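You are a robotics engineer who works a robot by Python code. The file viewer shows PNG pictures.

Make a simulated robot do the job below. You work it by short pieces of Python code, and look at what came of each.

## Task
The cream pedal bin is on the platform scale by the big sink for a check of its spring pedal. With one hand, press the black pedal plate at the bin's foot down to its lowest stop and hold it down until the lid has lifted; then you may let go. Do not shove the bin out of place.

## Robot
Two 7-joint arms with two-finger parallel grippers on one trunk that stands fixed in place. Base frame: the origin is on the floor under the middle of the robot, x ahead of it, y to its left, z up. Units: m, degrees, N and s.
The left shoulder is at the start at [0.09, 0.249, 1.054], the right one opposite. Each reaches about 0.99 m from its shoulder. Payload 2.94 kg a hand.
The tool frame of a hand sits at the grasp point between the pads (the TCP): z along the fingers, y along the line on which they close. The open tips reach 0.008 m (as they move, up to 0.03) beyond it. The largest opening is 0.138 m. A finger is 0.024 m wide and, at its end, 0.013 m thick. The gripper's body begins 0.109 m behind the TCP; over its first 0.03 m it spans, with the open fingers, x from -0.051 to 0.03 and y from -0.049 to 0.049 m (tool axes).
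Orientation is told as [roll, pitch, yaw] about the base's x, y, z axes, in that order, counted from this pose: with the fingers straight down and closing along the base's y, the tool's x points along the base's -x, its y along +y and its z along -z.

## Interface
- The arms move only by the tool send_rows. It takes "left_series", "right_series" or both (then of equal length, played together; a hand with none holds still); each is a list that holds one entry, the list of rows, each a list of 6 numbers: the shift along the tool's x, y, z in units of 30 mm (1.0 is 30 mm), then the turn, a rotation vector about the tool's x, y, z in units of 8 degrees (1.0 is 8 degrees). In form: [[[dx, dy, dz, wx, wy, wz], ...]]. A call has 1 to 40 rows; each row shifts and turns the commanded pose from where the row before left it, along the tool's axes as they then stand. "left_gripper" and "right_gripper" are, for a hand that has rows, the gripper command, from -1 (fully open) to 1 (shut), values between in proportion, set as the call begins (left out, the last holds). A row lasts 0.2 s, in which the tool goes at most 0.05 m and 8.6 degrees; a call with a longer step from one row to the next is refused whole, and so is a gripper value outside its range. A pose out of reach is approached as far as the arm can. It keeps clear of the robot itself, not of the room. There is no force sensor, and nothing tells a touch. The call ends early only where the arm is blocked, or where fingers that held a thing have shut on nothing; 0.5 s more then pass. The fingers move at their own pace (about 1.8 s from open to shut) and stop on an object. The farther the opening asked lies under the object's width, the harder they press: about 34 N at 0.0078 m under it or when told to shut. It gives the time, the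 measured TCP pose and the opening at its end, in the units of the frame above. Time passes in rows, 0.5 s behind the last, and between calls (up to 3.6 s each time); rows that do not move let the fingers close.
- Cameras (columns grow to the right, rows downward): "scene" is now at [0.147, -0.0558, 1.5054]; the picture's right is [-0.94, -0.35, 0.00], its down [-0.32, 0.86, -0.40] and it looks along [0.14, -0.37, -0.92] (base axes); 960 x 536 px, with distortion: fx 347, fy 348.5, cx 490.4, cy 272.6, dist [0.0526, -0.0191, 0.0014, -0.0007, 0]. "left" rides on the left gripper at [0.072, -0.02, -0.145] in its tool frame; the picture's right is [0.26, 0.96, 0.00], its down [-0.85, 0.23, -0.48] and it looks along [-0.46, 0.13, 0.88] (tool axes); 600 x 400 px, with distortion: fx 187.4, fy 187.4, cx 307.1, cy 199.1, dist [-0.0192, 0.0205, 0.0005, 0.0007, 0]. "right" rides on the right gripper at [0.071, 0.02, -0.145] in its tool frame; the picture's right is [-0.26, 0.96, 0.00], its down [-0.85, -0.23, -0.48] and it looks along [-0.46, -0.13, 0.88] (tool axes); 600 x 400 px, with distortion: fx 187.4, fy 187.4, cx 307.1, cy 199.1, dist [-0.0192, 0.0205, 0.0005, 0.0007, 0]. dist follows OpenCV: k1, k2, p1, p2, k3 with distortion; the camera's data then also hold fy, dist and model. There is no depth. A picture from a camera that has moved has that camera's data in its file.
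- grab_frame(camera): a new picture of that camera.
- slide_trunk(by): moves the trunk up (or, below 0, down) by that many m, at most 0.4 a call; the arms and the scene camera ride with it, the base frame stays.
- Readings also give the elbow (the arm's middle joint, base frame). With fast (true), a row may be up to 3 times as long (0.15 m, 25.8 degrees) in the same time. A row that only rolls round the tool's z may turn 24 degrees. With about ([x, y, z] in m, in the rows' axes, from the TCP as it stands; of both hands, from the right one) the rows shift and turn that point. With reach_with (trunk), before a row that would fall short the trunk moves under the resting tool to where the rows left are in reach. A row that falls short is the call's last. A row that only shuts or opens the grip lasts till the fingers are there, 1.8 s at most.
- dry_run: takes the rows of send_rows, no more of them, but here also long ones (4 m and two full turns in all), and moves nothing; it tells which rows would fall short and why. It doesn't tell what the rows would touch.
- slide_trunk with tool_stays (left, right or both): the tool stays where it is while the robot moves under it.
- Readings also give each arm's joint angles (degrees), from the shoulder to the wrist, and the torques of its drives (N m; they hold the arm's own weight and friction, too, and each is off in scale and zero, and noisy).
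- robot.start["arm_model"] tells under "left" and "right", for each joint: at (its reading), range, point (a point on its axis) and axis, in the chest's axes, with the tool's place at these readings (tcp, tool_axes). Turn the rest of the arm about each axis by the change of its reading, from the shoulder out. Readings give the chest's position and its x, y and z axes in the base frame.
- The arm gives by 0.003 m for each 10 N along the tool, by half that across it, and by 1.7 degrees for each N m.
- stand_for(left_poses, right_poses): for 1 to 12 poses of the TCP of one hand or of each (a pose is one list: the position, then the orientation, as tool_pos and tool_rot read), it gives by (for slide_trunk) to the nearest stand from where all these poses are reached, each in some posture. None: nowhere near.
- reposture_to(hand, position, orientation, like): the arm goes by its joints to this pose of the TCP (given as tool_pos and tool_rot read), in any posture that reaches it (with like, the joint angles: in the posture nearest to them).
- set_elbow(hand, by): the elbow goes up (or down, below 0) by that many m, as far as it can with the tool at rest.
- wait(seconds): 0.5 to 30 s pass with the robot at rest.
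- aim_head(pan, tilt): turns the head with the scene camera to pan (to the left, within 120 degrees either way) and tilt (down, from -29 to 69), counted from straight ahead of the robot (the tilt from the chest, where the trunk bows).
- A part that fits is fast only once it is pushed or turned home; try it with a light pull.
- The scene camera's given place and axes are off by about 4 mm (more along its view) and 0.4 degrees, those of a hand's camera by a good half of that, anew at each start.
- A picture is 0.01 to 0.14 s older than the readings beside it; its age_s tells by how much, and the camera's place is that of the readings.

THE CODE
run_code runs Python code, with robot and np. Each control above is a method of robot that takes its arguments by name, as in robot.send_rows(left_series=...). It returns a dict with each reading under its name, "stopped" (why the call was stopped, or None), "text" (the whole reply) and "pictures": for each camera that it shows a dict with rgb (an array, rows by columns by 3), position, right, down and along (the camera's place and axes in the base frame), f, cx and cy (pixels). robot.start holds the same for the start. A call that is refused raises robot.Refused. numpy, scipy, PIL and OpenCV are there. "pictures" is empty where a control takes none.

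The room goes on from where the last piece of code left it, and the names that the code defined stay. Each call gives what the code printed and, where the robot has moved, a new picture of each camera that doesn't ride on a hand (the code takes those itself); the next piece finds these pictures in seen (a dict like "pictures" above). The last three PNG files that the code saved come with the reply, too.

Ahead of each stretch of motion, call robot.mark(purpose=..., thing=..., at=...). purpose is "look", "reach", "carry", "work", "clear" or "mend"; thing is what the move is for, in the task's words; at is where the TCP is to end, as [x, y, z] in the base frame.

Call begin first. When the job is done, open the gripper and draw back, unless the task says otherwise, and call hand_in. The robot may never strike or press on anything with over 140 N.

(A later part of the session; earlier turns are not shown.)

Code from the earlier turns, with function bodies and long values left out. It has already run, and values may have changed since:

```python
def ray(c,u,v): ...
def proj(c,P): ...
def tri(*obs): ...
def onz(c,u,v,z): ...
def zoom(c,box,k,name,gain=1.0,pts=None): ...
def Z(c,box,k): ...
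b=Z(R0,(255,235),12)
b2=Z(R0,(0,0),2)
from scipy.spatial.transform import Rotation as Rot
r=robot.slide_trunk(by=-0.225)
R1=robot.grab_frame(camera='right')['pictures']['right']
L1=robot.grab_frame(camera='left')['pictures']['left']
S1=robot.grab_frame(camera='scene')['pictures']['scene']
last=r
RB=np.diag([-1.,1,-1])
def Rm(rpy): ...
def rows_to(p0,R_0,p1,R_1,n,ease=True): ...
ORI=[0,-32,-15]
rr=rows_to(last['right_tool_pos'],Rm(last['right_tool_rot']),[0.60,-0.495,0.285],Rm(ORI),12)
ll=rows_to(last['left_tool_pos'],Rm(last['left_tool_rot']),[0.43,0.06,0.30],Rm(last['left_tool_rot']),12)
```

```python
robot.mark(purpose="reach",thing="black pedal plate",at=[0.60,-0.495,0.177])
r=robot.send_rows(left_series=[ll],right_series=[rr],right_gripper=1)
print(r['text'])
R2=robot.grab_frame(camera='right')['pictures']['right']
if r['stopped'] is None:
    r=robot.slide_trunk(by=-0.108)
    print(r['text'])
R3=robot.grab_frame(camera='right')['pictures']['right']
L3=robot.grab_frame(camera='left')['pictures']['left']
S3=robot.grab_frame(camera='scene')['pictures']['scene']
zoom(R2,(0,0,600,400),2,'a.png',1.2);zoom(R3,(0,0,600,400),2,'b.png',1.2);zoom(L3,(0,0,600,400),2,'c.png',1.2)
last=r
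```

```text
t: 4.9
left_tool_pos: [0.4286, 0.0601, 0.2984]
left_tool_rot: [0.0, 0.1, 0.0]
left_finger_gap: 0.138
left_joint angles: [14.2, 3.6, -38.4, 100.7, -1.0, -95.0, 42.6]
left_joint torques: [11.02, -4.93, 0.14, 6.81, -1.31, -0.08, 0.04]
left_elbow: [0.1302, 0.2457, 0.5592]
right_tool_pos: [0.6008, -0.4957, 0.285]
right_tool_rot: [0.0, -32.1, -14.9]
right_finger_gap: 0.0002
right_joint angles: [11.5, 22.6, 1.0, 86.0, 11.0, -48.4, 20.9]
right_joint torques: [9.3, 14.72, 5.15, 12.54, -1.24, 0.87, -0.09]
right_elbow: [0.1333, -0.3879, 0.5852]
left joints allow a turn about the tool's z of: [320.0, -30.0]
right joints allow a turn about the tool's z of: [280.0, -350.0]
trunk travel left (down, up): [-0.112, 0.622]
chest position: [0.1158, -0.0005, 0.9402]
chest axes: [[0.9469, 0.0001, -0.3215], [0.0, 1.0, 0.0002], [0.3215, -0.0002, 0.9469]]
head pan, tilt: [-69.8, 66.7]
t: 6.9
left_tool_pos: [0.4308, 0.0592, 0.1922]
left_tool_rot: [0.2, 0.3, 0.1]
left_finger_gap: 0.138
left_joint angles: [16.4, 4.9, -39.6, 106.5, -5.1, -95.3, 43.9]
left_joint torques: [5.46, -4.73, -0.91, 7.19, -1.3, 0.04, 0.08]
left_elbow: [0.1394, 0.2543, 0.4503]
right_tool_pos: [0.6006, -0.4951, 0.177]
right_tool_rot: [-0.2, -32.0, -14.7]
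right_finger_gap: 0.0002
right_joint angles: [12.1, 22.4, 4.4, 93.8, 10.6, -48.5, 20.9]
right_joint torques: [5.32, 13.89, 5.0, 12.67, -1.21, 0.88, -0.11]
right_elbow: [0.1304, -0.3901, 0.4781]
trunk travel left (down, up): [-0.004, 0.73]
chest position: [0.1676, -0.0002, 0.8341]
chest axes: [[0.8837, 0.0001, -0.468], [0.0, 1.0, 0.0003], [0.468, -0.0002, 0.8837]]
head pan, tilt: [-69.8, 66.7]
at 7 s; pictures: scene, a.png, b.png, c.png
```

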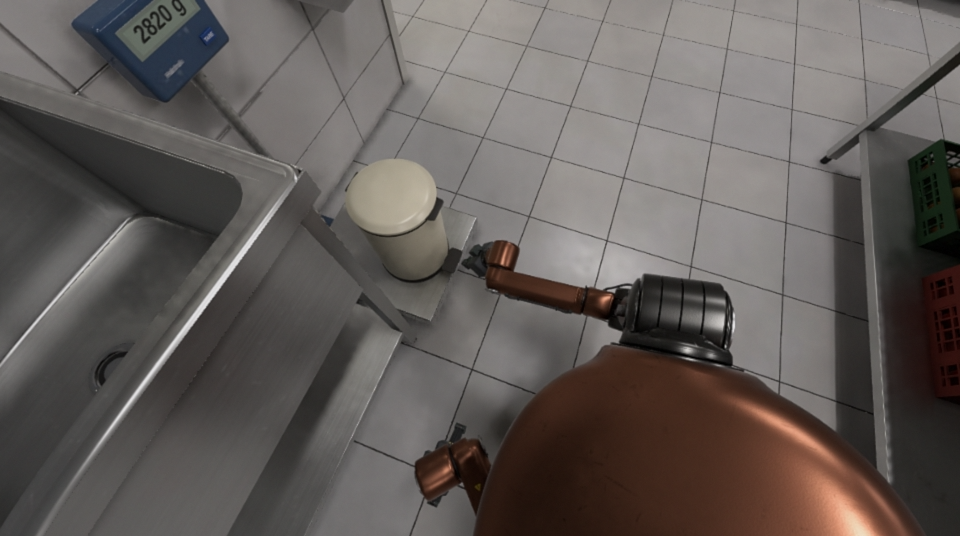

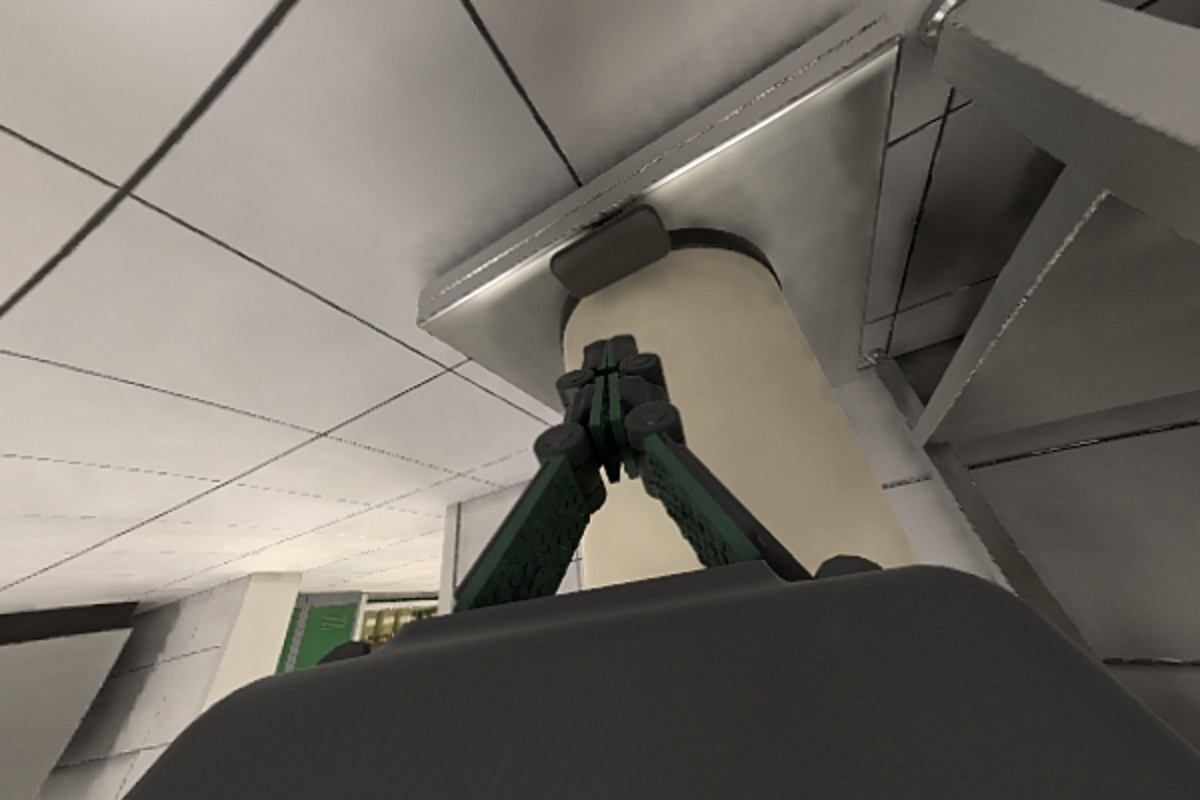

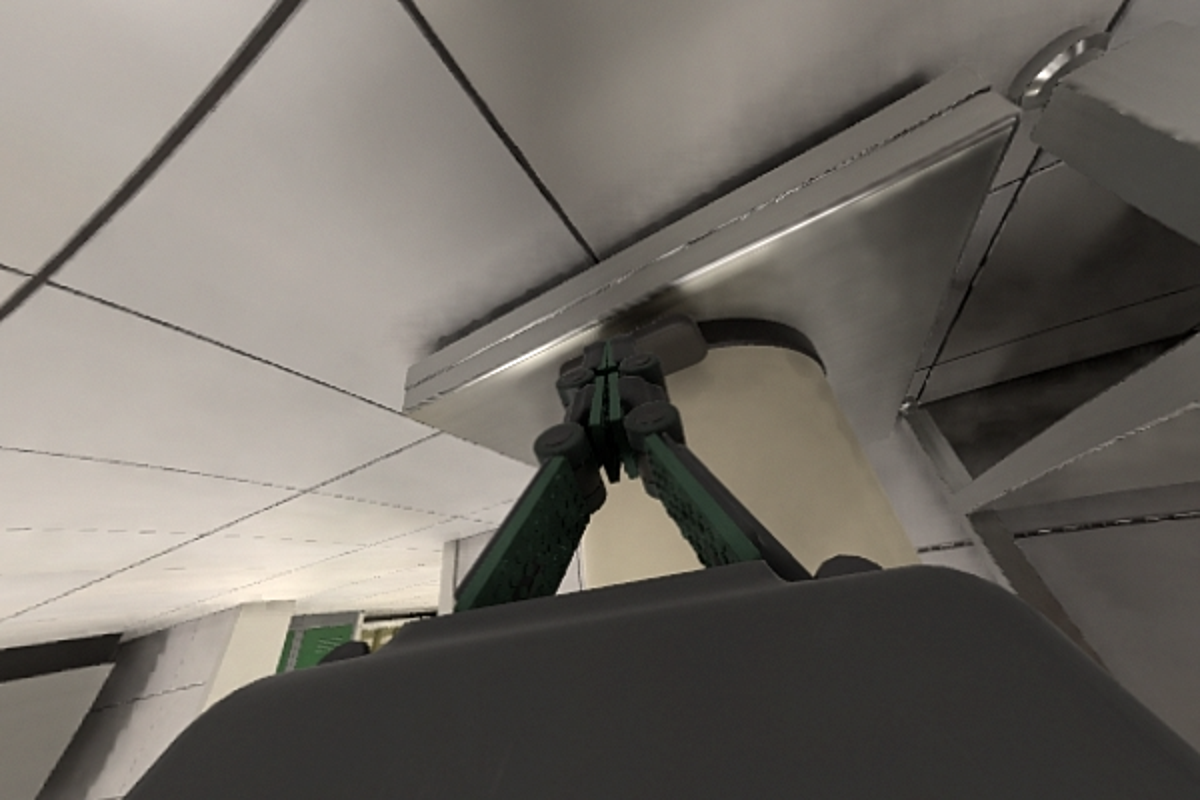

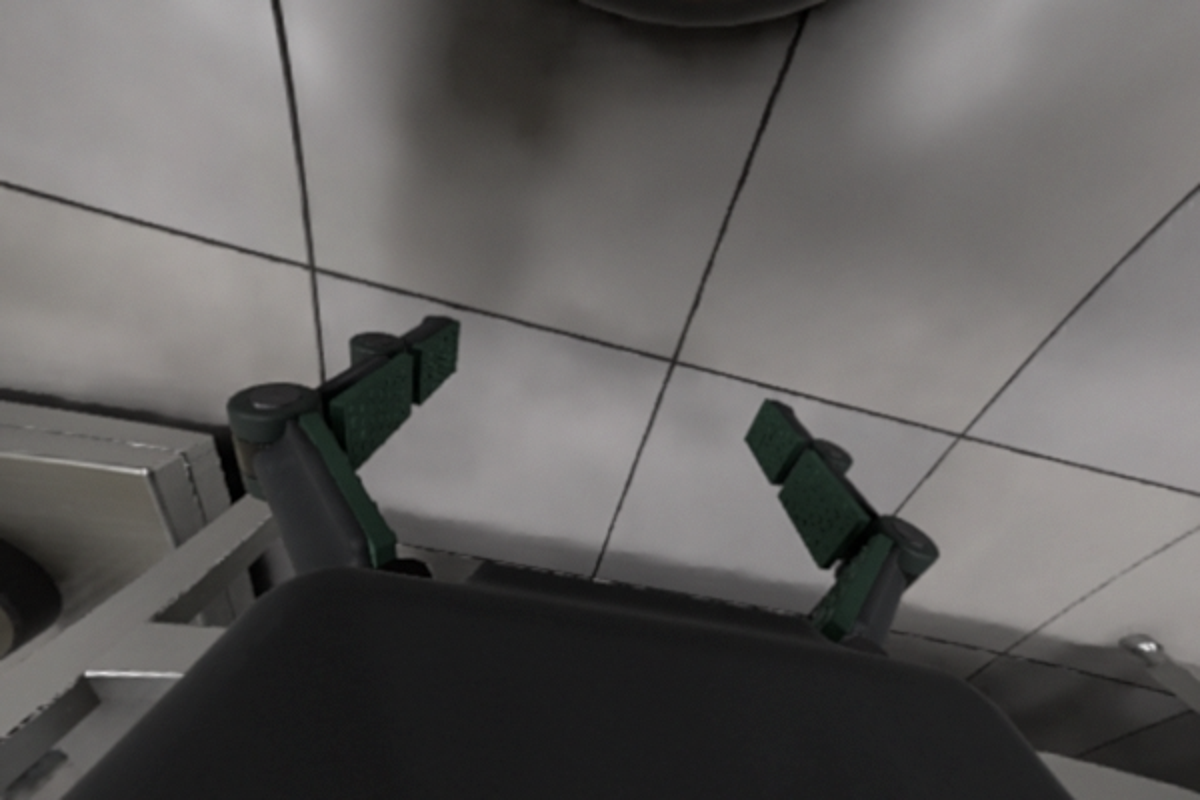

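```python
zoom(R2,(260,85,360,195),10,'a.png',1.8)
zoom(R3,(265,135,365,215),12,'b.png',1.8)
zoom(S3,(420,225,520,305),12,'c.png',1.5)
```

```text
at 7 s; pictures: a.png, b.png, c.png
```

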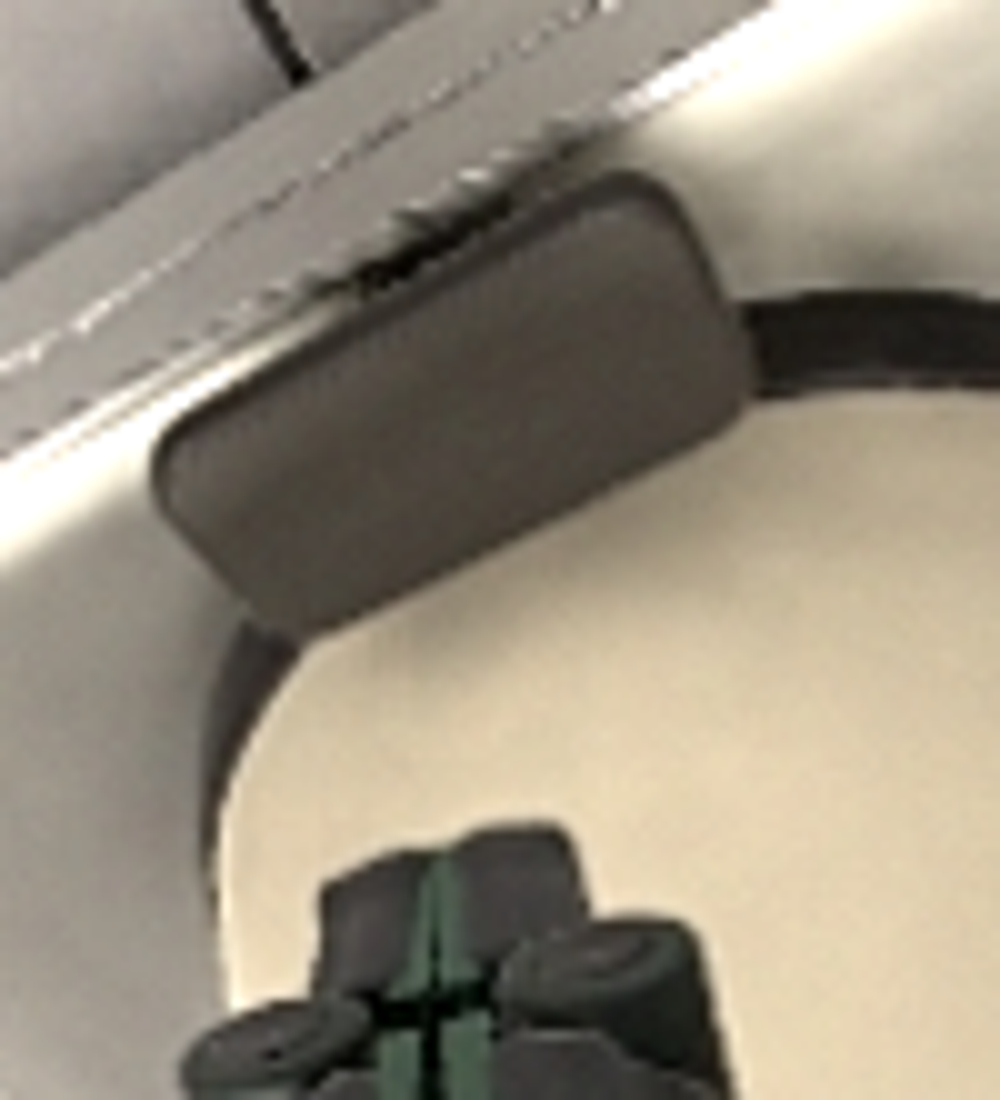

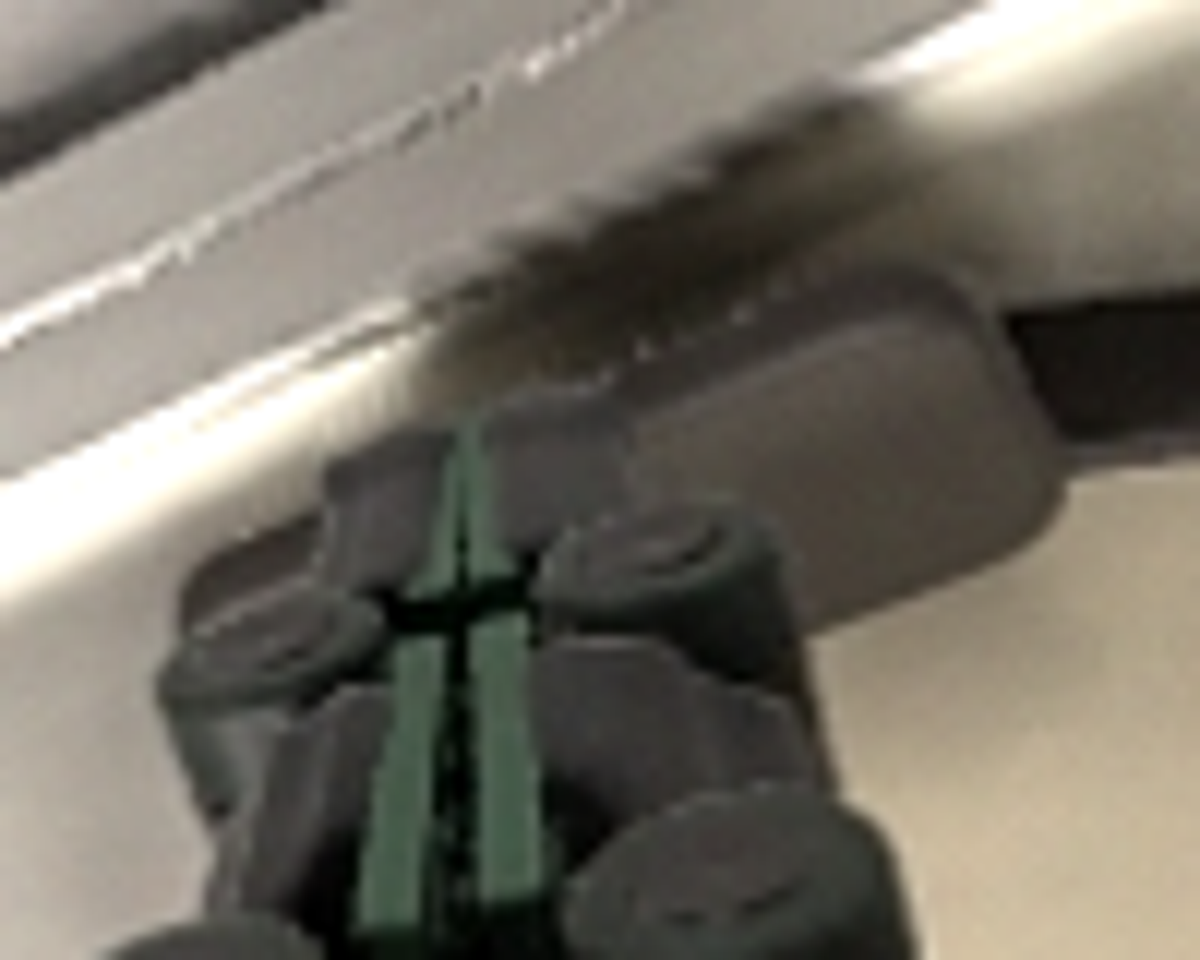

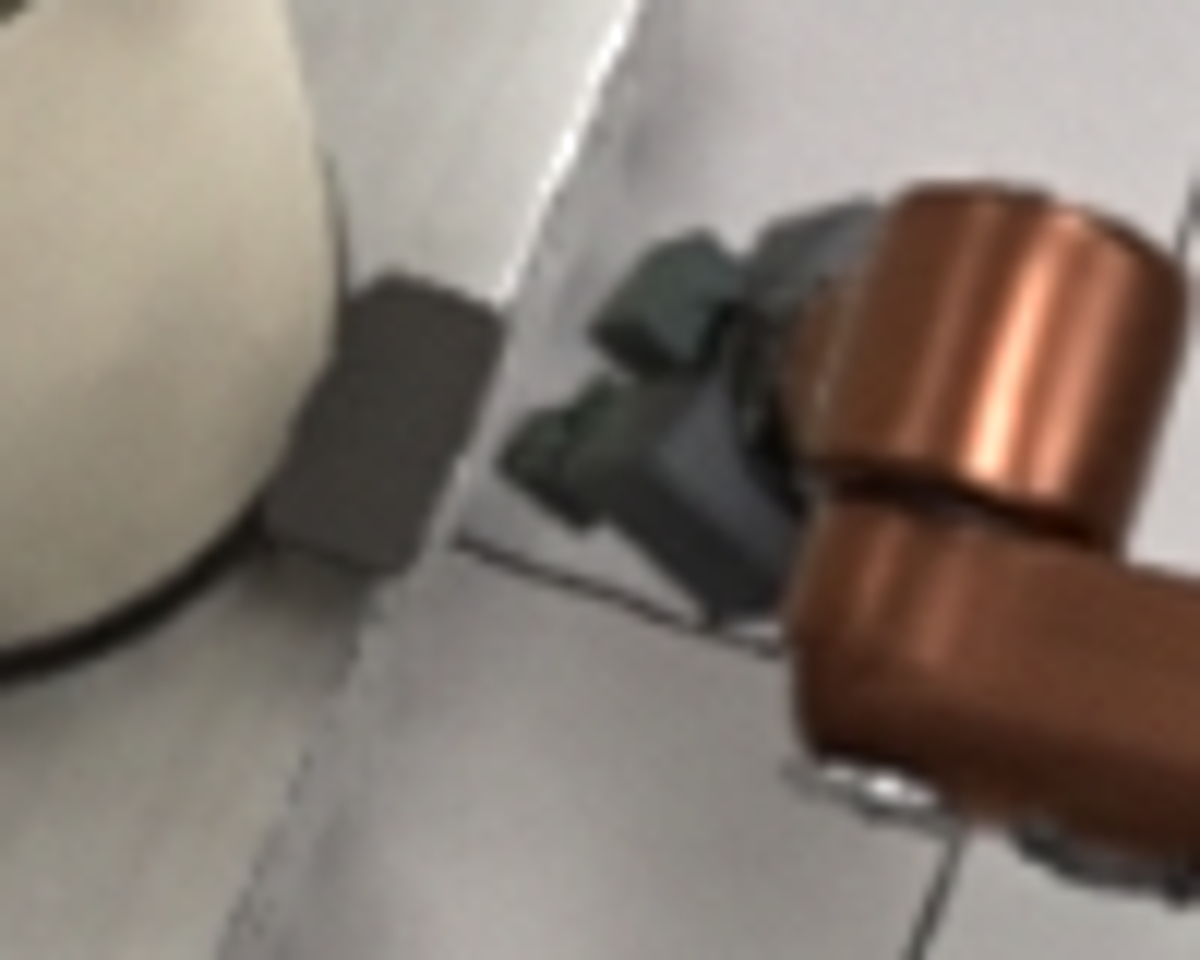

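```python
np.set_printoptions(precision=4,suppress=True)
r2=Z(R2,(260,85),10);r3=Z(R3,(265,135),12);l1=Z(L1,(0,190),8)
print('outer+y',tri(r2(668,178),r3(958,292)),tri(r2(668,178),r3(958,292),b(627,250)),tri(r2(668,178),r3(958,292),b(627,250),l1(622,340)))
print('inner+y',tri(r2(765,408),r3(1068,522)),tri(r2(765,408),r3(1068,522),b(690,382)),tri(r2(765,408),r3(1068,522),b(690,382),l1(678,468)))
print('outer-y',tri(r2(140,478),b(270,325)),tri(r2(140,478),b(270,325),l1(145,278)))
print('inner-y',tri(r2(283,658),b(315,462)),tri(r2(283,658),b(315,462),l1(235,415)))
R2z=Z(R2,(0,0),2);R3z=Z(R3,(0,0),2);R1z=Z(R1,(0,0),2)
print('plat+y',tri(R2z(899,42),R3z(1017,120),b2(735,475),R1z(762,540)))
print('plat-y',tri(R2z(420,325),R3z(404,412),b2(461,530),R1z(429,600)))
print('tile',tri(R2z(124,191),R3z(39,279)),onz(*R2z(124,191),0),onz(*R3z(39,279),0))
print('tile',tri(R2z(322,434),R3z(304,491)),onz(*R2z(322,434),0),onz(*R3z(304,491),0))
# fingertip in tool frame
Rt=Rm(last['right_tool_rot']);pt=np.array(last['right_tool_pos'])
for p in [(470,425),(330,465),(615,395),(460,615)]:
    o,d=ray(*r3(*p));o=Rt.T@(o-pt);d=Rt.T@d
    print('tip',o+d*(0.012-o[0])/d[0],o+d*(0.010-o[0])/d[0])
for z in (0.10,0.11,0.12):
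    print(z,[onz(*r2(*p),z) for p in [(668,178),(765,408),(140,478),(283,658)]])
```

```text
outer+y (array([ 0.6434, -0.4609,  0.1215]), [0.0004, 0.0004]) (array([ 0.6388, -0.4616,  0.1264]), [0.0019, 0.0013, 0.0025]) (array([ 0.6401, -0.4615,  0.1263]), [0.0014, 0.0019, 0.0029, 0.0029])
inner+y (array([ 0.6907, -0.4627,  0.1194]), [0.0003, 0.0003]) (array([ 0.6914, -0.4626,  0.1191]), [0.0003, 0.0004, 0.0004]) (array([ 0.6878, -0.462 ,  0.1238]), [0.0007, 0.0022, 0.0008, 0.0034])
outer-y (array([ 0.6412, -0.5521,  0.125 ]), [0.0006, 0.0006]) (array([ 0.6415, -0.5513,  0.1267]), [0.0013, 0.0017, 0.0027])
inner-y (array([ 0.6794, -0.5518,  0.1334]), [0.0015, 0.0015]) (array([ 0.6919, -0.5571,  0.1226]), [0.0026, 0.002, 0.0028])
plat+y (array([ 0.6601, -0.2866,  0.0783]), [0.0008, 0.0016, 0.0003, 0.0017])
plat-y (array([ 0.6564, -0.7237,  0.0814]), [0.0006, 0.0031, 0.001, 0.0021])
tile (array([ 0.4728, -0.8499,  0.003 ]), [0.0001, 0.0001]) [ 0.4728 -0.8532  0.    ] [ 0.4729 -0.8546  0.    ]
tile (array([ 0.7894, -1.1612,  0.0096]), [0.0015, 0.0015]) [ 0.7993 -1.1798  0.    ] [ 0.7999 -1.1891  0.    ]
tip [ 0.012  -0.0008  0.0318] [ 0.01   -0.0015  0.0377]
tip [ 0.012  -0.0129  0.031 ] [ 0.01   -0.0139  0.0368]
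tip [0.012  0.0114 0.03  ] [0.01   0.0112 0.0358]
tip [ 0.012  -0.0009 -0.006 ] [ 0.01   -0.0016 -0.0013]
0.1 [array([ 0.6582, -0.4622,  0.1   ]), array([ 0.7077, -0.4641,  0.1   ]), array([ 0.6583, -0.5627,  0.1   ]), array([ 0.7085, -0.5656,  0.1   ])]
0.11 [array([ 0.6513, -0.4614,  0.11  ]), array([ 0.699 , -0.4632,  0.11  ]), array([ 0.6515, -0.5582,  0.11  ]), array([ 0.6998, -0.561 ,  0.11  ])]
0.12 [array([ 0.6445, -0.4606,  0.12  ]), array([ 0.6903, -0.4623,  0.12  ]), array([ 0.6446, -0.5537,  0.12  ]), array([ 0.691 , -0.5564,  0.12  ])]
at 7 s; pictures: none, as the robot has not moved
```

```python
RT=Rm(ORI);TIP=np.array([0.012,0,0.030])
def tcp_for(t): return np.array(t)-RT@TIP
p_above=tcp_for([0.663,-0.507,0.137]);print(p_above)
rr=rows_to(last['right_tool_pos'],Rm(last['right_tool_rot']),p_above,RT,5)
d=robot.dry_run(right_series=[rr+rows_to(p_above,RT,tcp_for([0.663,-0.507,0.07]),RT,8)]);print(d['text'])
if 'every row is in reach' in d['text']:
    robot.mark(purpose="reach",thing="black pedal plate",at=[float(x) for x in p_above])
    last=robot.send_rows(right_series=[rr]);print(last['text'])
    R4=robot.grab_frame(camera='right')['pictures']['right']
    S4=robot.grab_frame(camera='scene')['pictures']['scene']
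    PED=np.array([[0.642,-0.461,0.122],[0.690,-0.462,0.122],[0.642,-0.553,0.122],[0.690,-0.555,0.122],[0.663,-0.507,0.122]])
    zoom(R4,(220,100,400,240),6,'a.png',1.6,PED)
    zoom(S4,(330,140,530,330),5,'b.png',1.3)
```

```text
[ 0.6575 -0.5055  0.1688]
every row is in reach
t: 8.3
left_tool_pos: [0.4295, 0.0596, 0.1921]
left_tool_rot: [0.1, 0.2, 0.1]
left_finger_gap: 0.138
left_joint angles: [16.4, 5.0, -39.6, 106.5, -5.3, -95.3, 44.0]
left_joint torques: [6.69, -4.47, -0.35, 6.74, -1.2, -0.06, 0.05]
left_elbow: [0.1359, 0.2536, 0.4515]
right_tool_pos: [0.6575, -0.5051, 0.1684]
right_tool_rot: [-0.3, -31.9, -14.8]
right_finger_gap: 0.0002
right_joint angles: [20.5, 24.3, 3.8, 84.3, 12.4, -47.5, 20.2]
right_joint torques: [8.33, 16.0, 5.09, 12.81, -1.2, 0.88, -0.11]
right_elbow: [0.1937, -0.3969, 0.4786]
right joints allow a turn about the tool's z of: [270.0, -350.0]
trunk travel left (down, up): [-0.004, 0.73]
chest position: [0.1676, -0.0002, 0.834]
chest axes: [[0.8837, 0.0001, -0.4681], [0.0001, 1.0, 0.0003], [0.4681, -0.0003, 0.8837]]
head pan, tilt: [-69.8, 66.7]
at 8 s; pictures: scene, a.png, b.png
```

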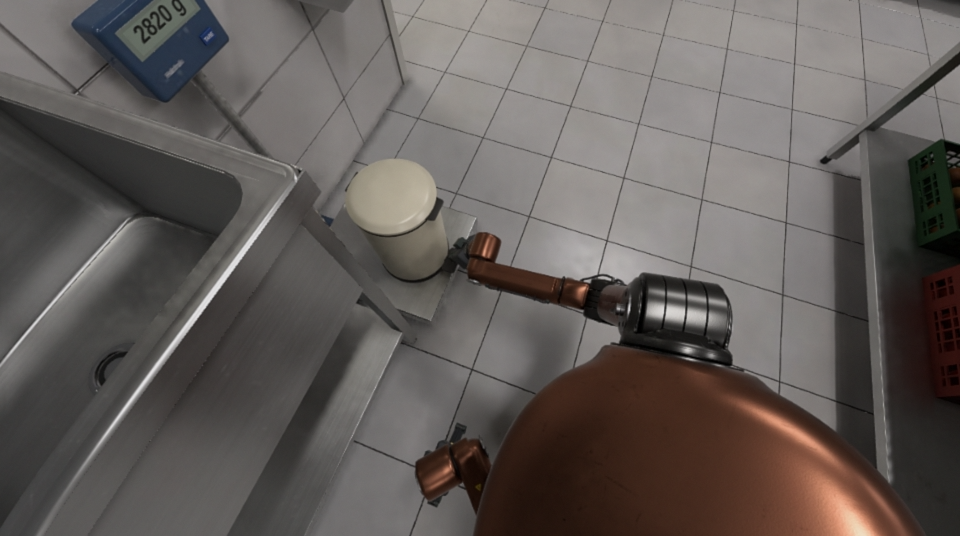

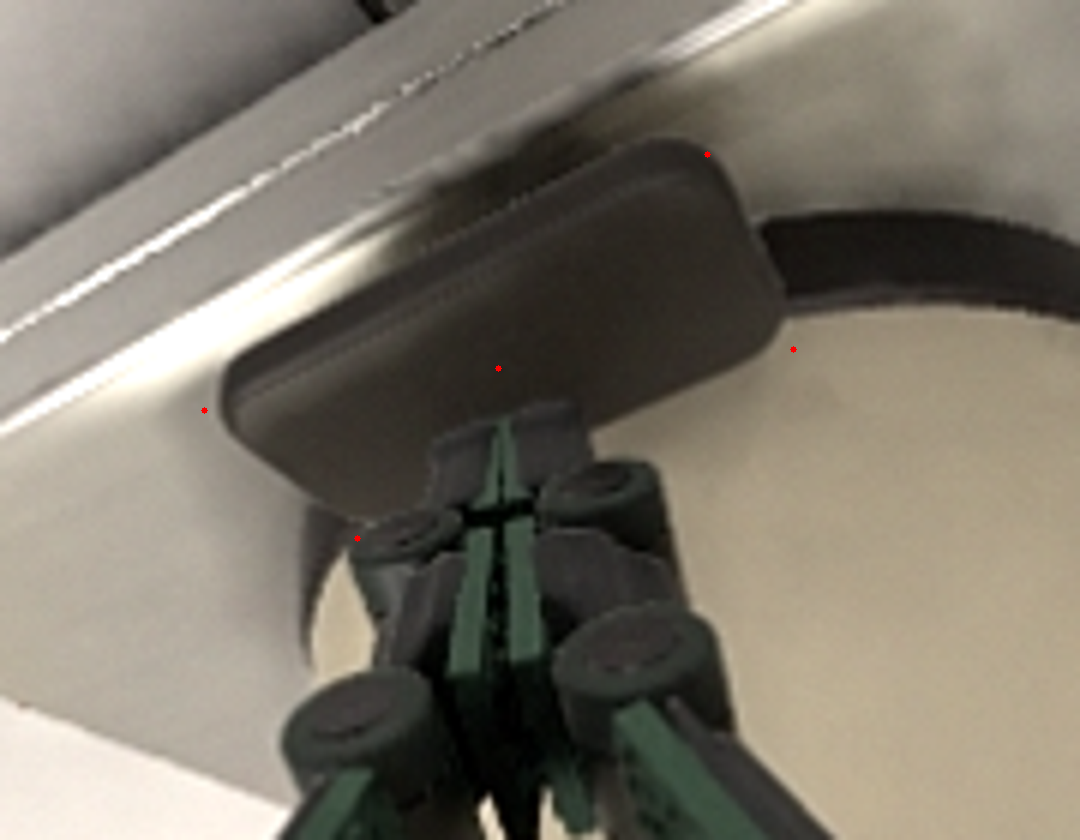

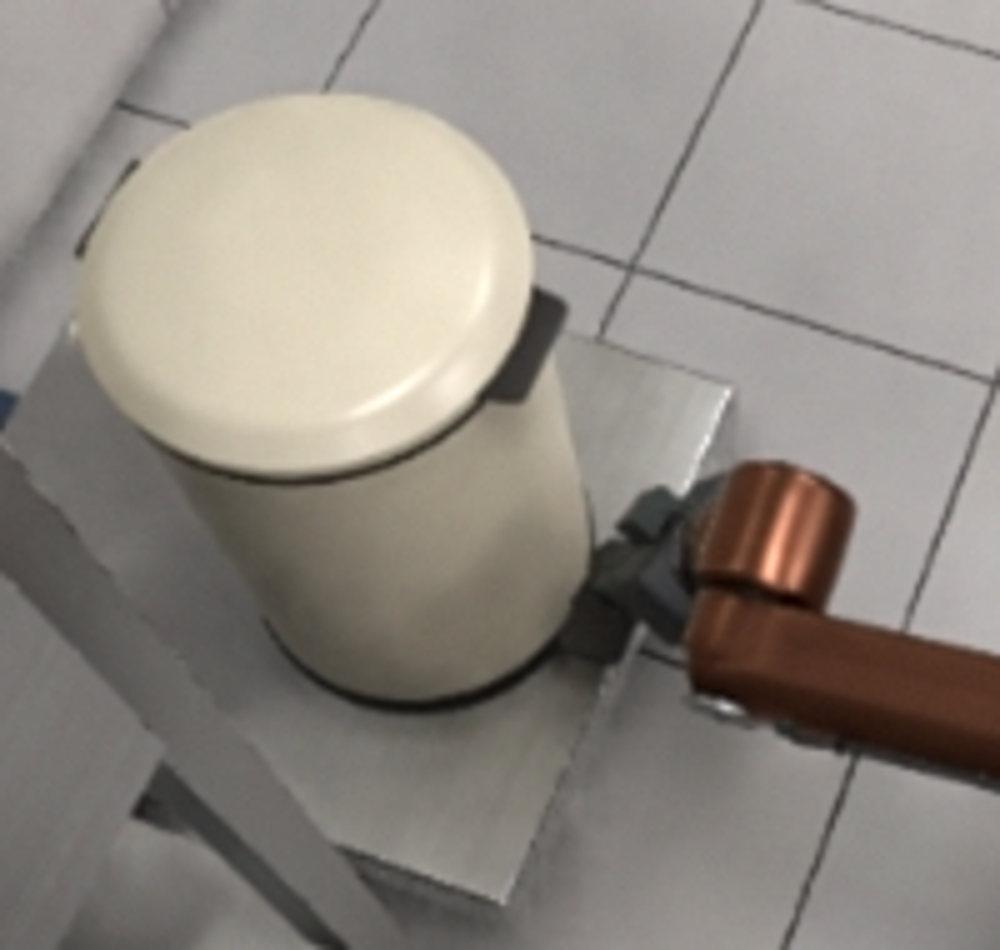

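```python
p1=tcp_for([0.662,-0.507,0.096])
robot.mark(purpose="work",thing="black pedal plate",at=[float(x) for x in p1])
last=robot.send_rows(right_series=[rows_to(p_above,RT,p1,RT,9)]);print(last['text'])
def look():
    R=robot.grab_frame(camera='right')['pictures']['right']
    S=robot.grab_frame(camera='scene')['pictures']['scene']
    zoom(R,(200,100,440,260),5,'a.png',1.6,PED)
    zoom(S,(300,90,530,330),4,'b.png',1.3)
    zoom(S,(90,0,230,90),5,'c.png',1.3)
    return R,S
R5,S5=look()
```

```text
t: 10.7
left_tool_pos: [0.4294, 0.0598, 0.1921]
left_tool_rot: [0.1, 0.2, 0.1]
left_finger_gap: 0.138
left_joint angles: [16.3, 5.0, -39.6, 106.5, -5.2, -95.2, 44.0]
left_joint torques: [6.71, -4.52, -0.43, 6.97, -1.27, -0.14, 0.01]
left_elbow: [0.1359, 0.2536, 0.4515]
right_tool_pos: [0.6558, -0.5057, 0.1331]
right_tool_rot: [0.0, -32.3, -15.0]
right_finger_gap: 0.0002
right_joint angles: [22.4, 22.9, 3.4, 76.5, 11.5, -41.2, 19.5]
right_joint torques: [7.92, 11.45, 2.61, 7.81, -0.39, 0.45, -0.13]
right_elbow: [0.2015, -0.3817, 0.4692]
right joints allow a turn about the tool's z of: [270.0, -360.0]
trunk travel left (down, up): [-0.004, 0.73]
chest position: [0.1672, 0.0002, 0.834]
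chest axes: [[0.8839, -0.0001, -0.4676], [0.0, 1.0, -0.0003], [0.4676, 0.0003, 0.8839]]
head pan, tilt: [-69.8, 66.7]
at 11 s; pictures: scene, a.png, b.png, c.png
```

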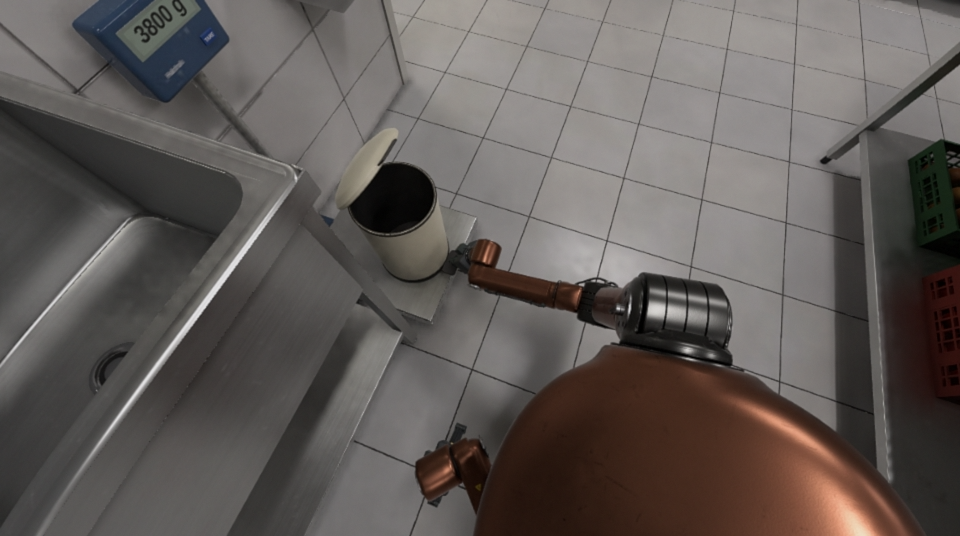

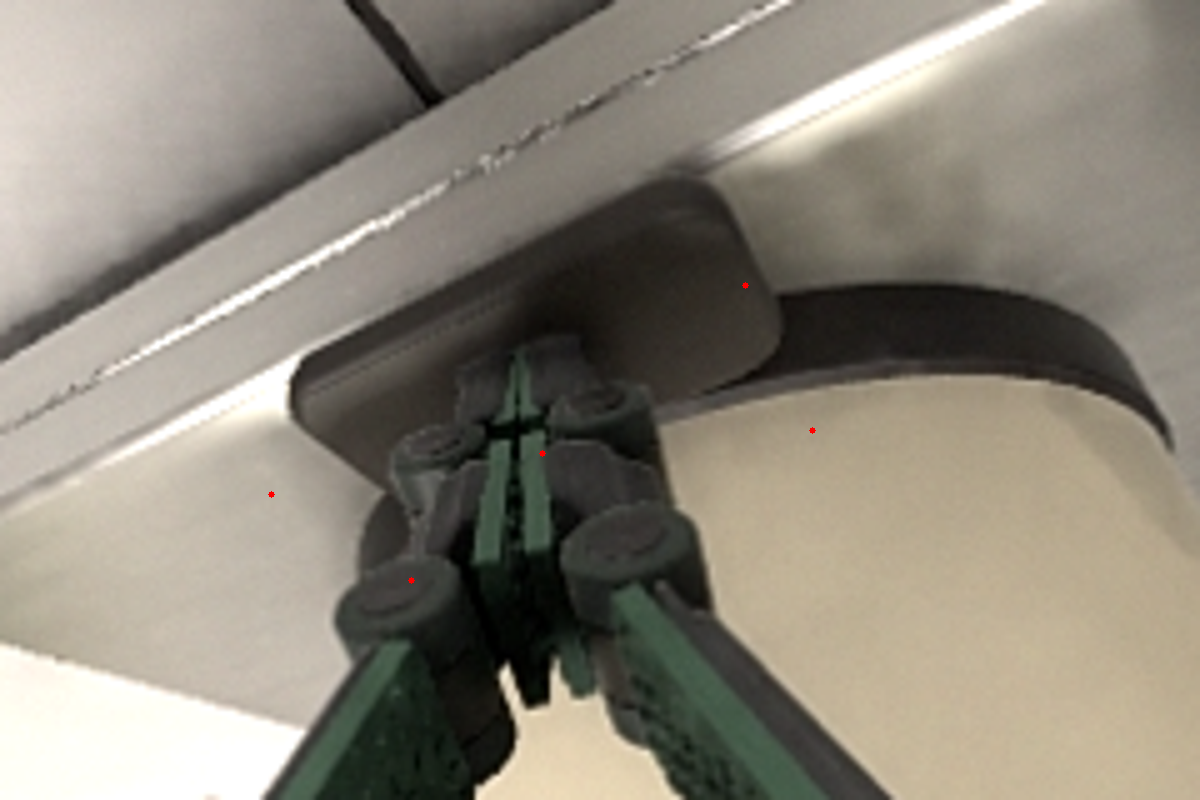

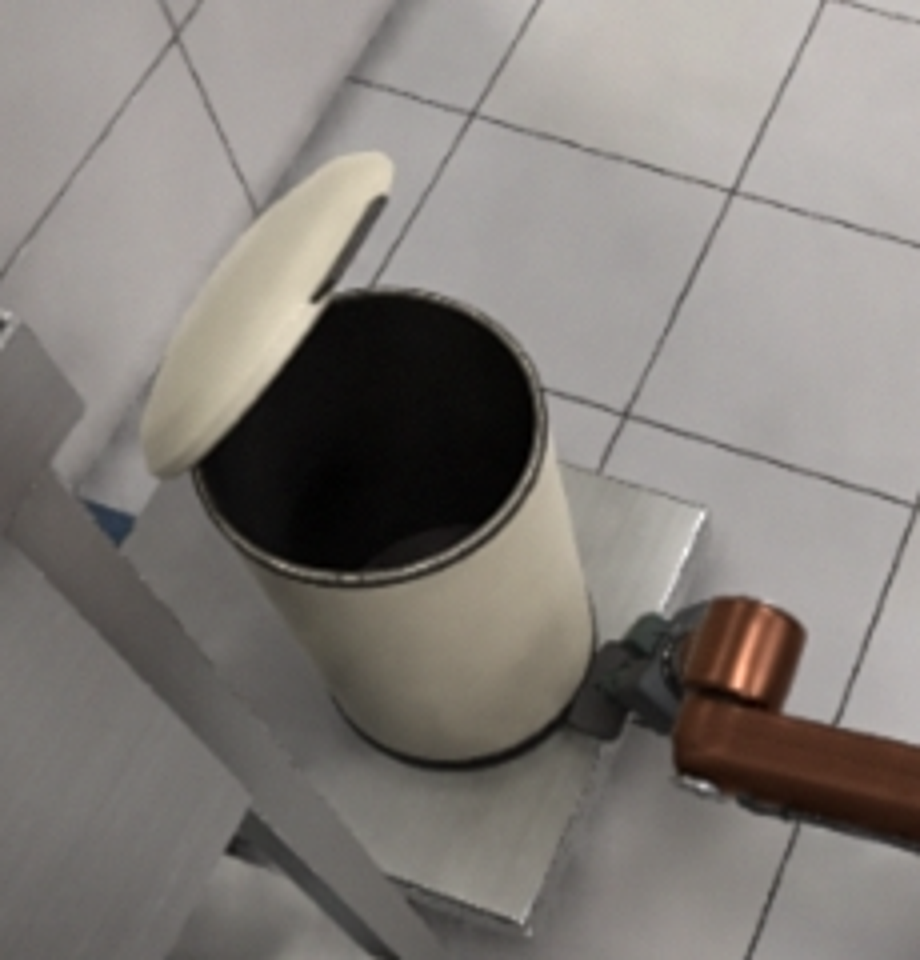

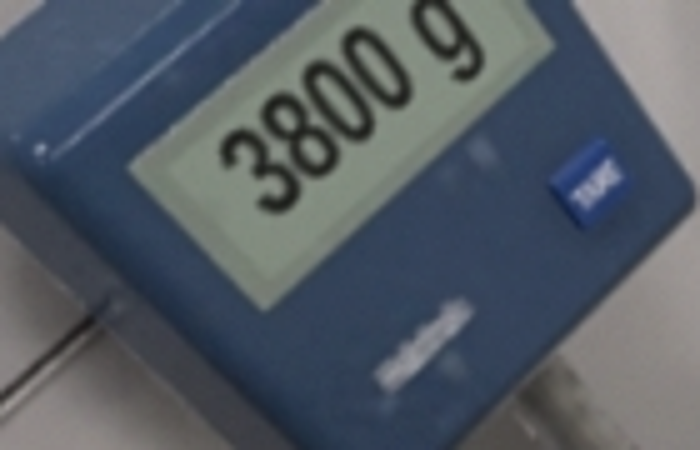

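```python
p2=p1+np.array([0,0,-0.009])
robot.mark(purpose="work",thing="black pedal plate",at=[float(x) for x in p2])
last=robot.send_rows(right_series=[rows_to(p1,RT,p2,RT,4)]);print(last['text'])
R6,S6=look()
```

```text
t: 11.9
left_tool_pos: [0.4294, 0.0596, 0.1923]
left_tool_rot: [0.1, 0.2, 0.1]
left_finger_gap: 0.138
left_joint angles: [16.4, 4.9, -39.6, 106.5, -5.2, -95.2, 44.0]
left_joint torques: [6.57, -4.49, -0.23, 6.7, -1.23, -0.09, 0.03]
left_elbow: [0.1359, 0.2536, 0.4515]
right_tool_pos: [0.6566, -0.5065, 0.1231]
right_tool_rot: [-0.1, -32.3, -15.0]
right_finger_gap: 0.0002
right_joint angles: [23.1, 22.6, 3.2, 74.2, 11.4, -39.6, 19.2]
right_joint torques: [7.51, 12.09, 2.26, 7.54, -0.23, 0.13, -0.13]
right_elbow: [0.2073, -0.3808, 0.4703]
right joints allow a turn about the tool's z of: [270.0, -360.0]
trunk travel left (down, up): [-0.004, 0.73]
chest position: [0.1671, 0.0003, 0.8341]
chest axes: [[0.884, -0.0002, -0.4674], [0.0, 1.0, -0.0004], [0.4674, 0.0004, 0.884]]
head pan, tilt: [-69.8, 66.7]
at 12 s; pictures: scene, a.png, b.png, c.png
```

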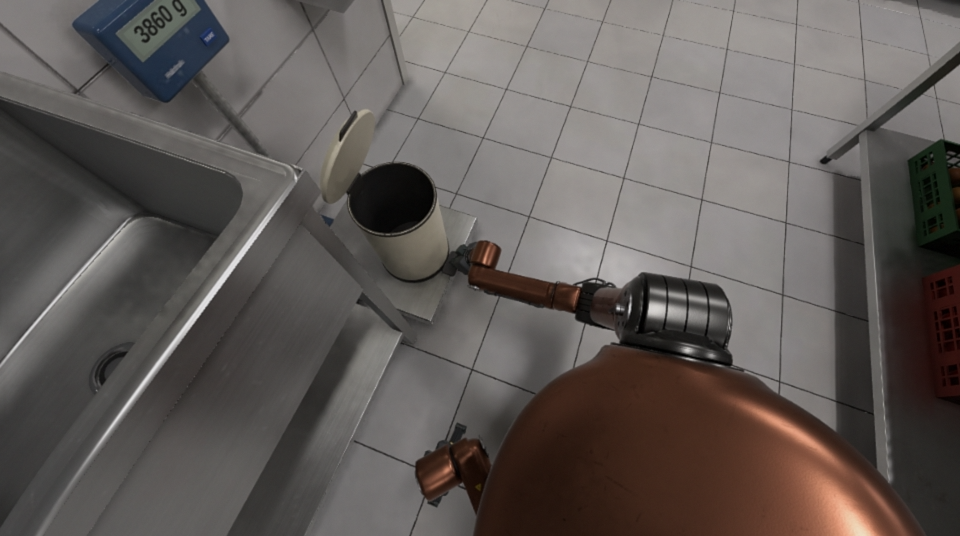

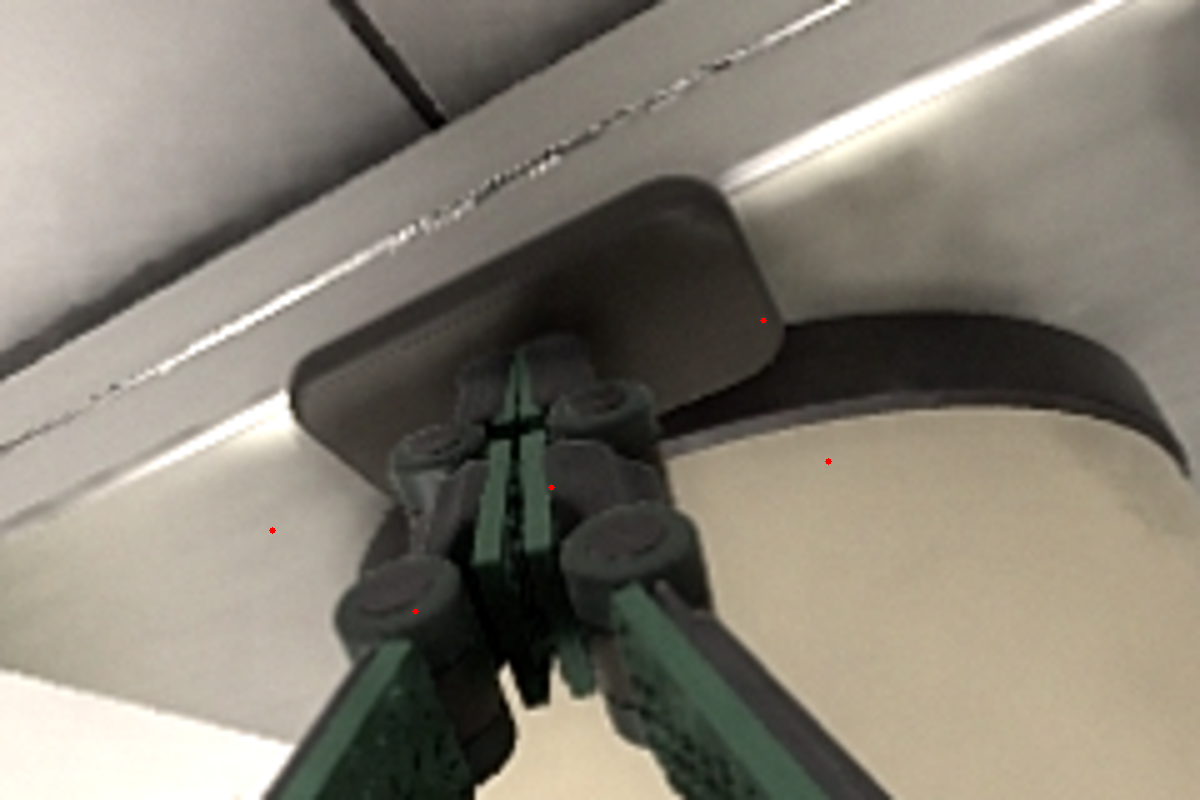

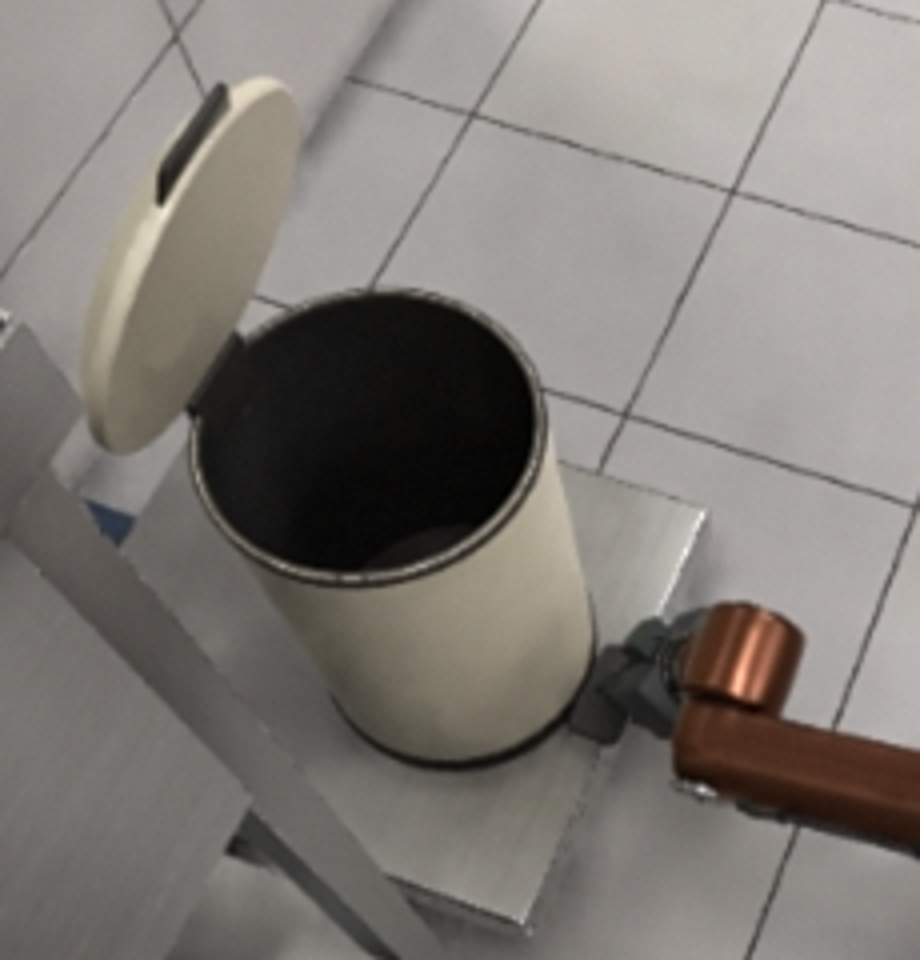

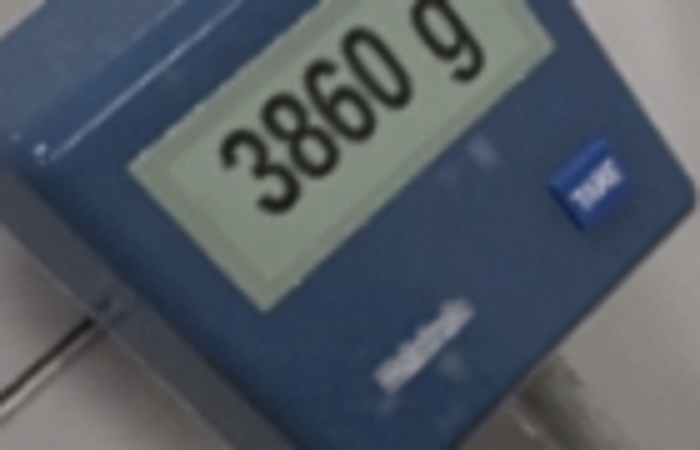

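```python
p3=p2+np.array([0,0,-0.006])
robot.mark(purpose="work",thing="black pedal plate",at=[float(x) for x in p3])
last=robot.send_rows(right_series=[rows_to(p2,RT,p3,RT,3)+[[0.]*6]*4]);print(last['text'])
R7,S7=look()
```

```text
t: 13.3
left_tool_pos: [0.4293, 0.0597, 0.1923]
left_tool_rot: [0.1, 0.2, 0.1]
left_finger_gap: 0.138
left_joint angles: [16.3, 5.0, -39.6, 106.5, -5.2, -95.2, 44.0]
left_joint torques: [6.77, -4.44, -0.48, 7.07, -1.26, -0.13, 0.03]
left_elbow: [0.1359, 0.2536, 0.4515]
right_tool_pos: [0.6567, -0.5065, 0.1229]
right_tool_rot: [0.0, -32.4, -14.9]
right_finger_gap: 0.0002
right_joint angles: [23.2, 22.6, 3.2, 74.0, 11.4, -39.4, 19.2]
right_joint torques: [5.9, 8.42, 0.96, 2.91, 0.17, -0.14, -0.11]
right_elbow: [0.2073, -0.3808, 0.4703]
right joints allow a turn about the tool's z of: [270.0, -360.0]
trunk travel left (down, up): [-0.004, 0.73]
chest position: [0.1681, 0.0011, 0.8337]
chest axes: [[0.8844, -0.0006, -0.4667], [0.0001, 1.0, -0.001], [0.4667, 0.0009, 0.8844]]
head pan, tilt: [-69.8, 66.7]
at 13 s; pictures: scene, a.png, b.png, c.png
```

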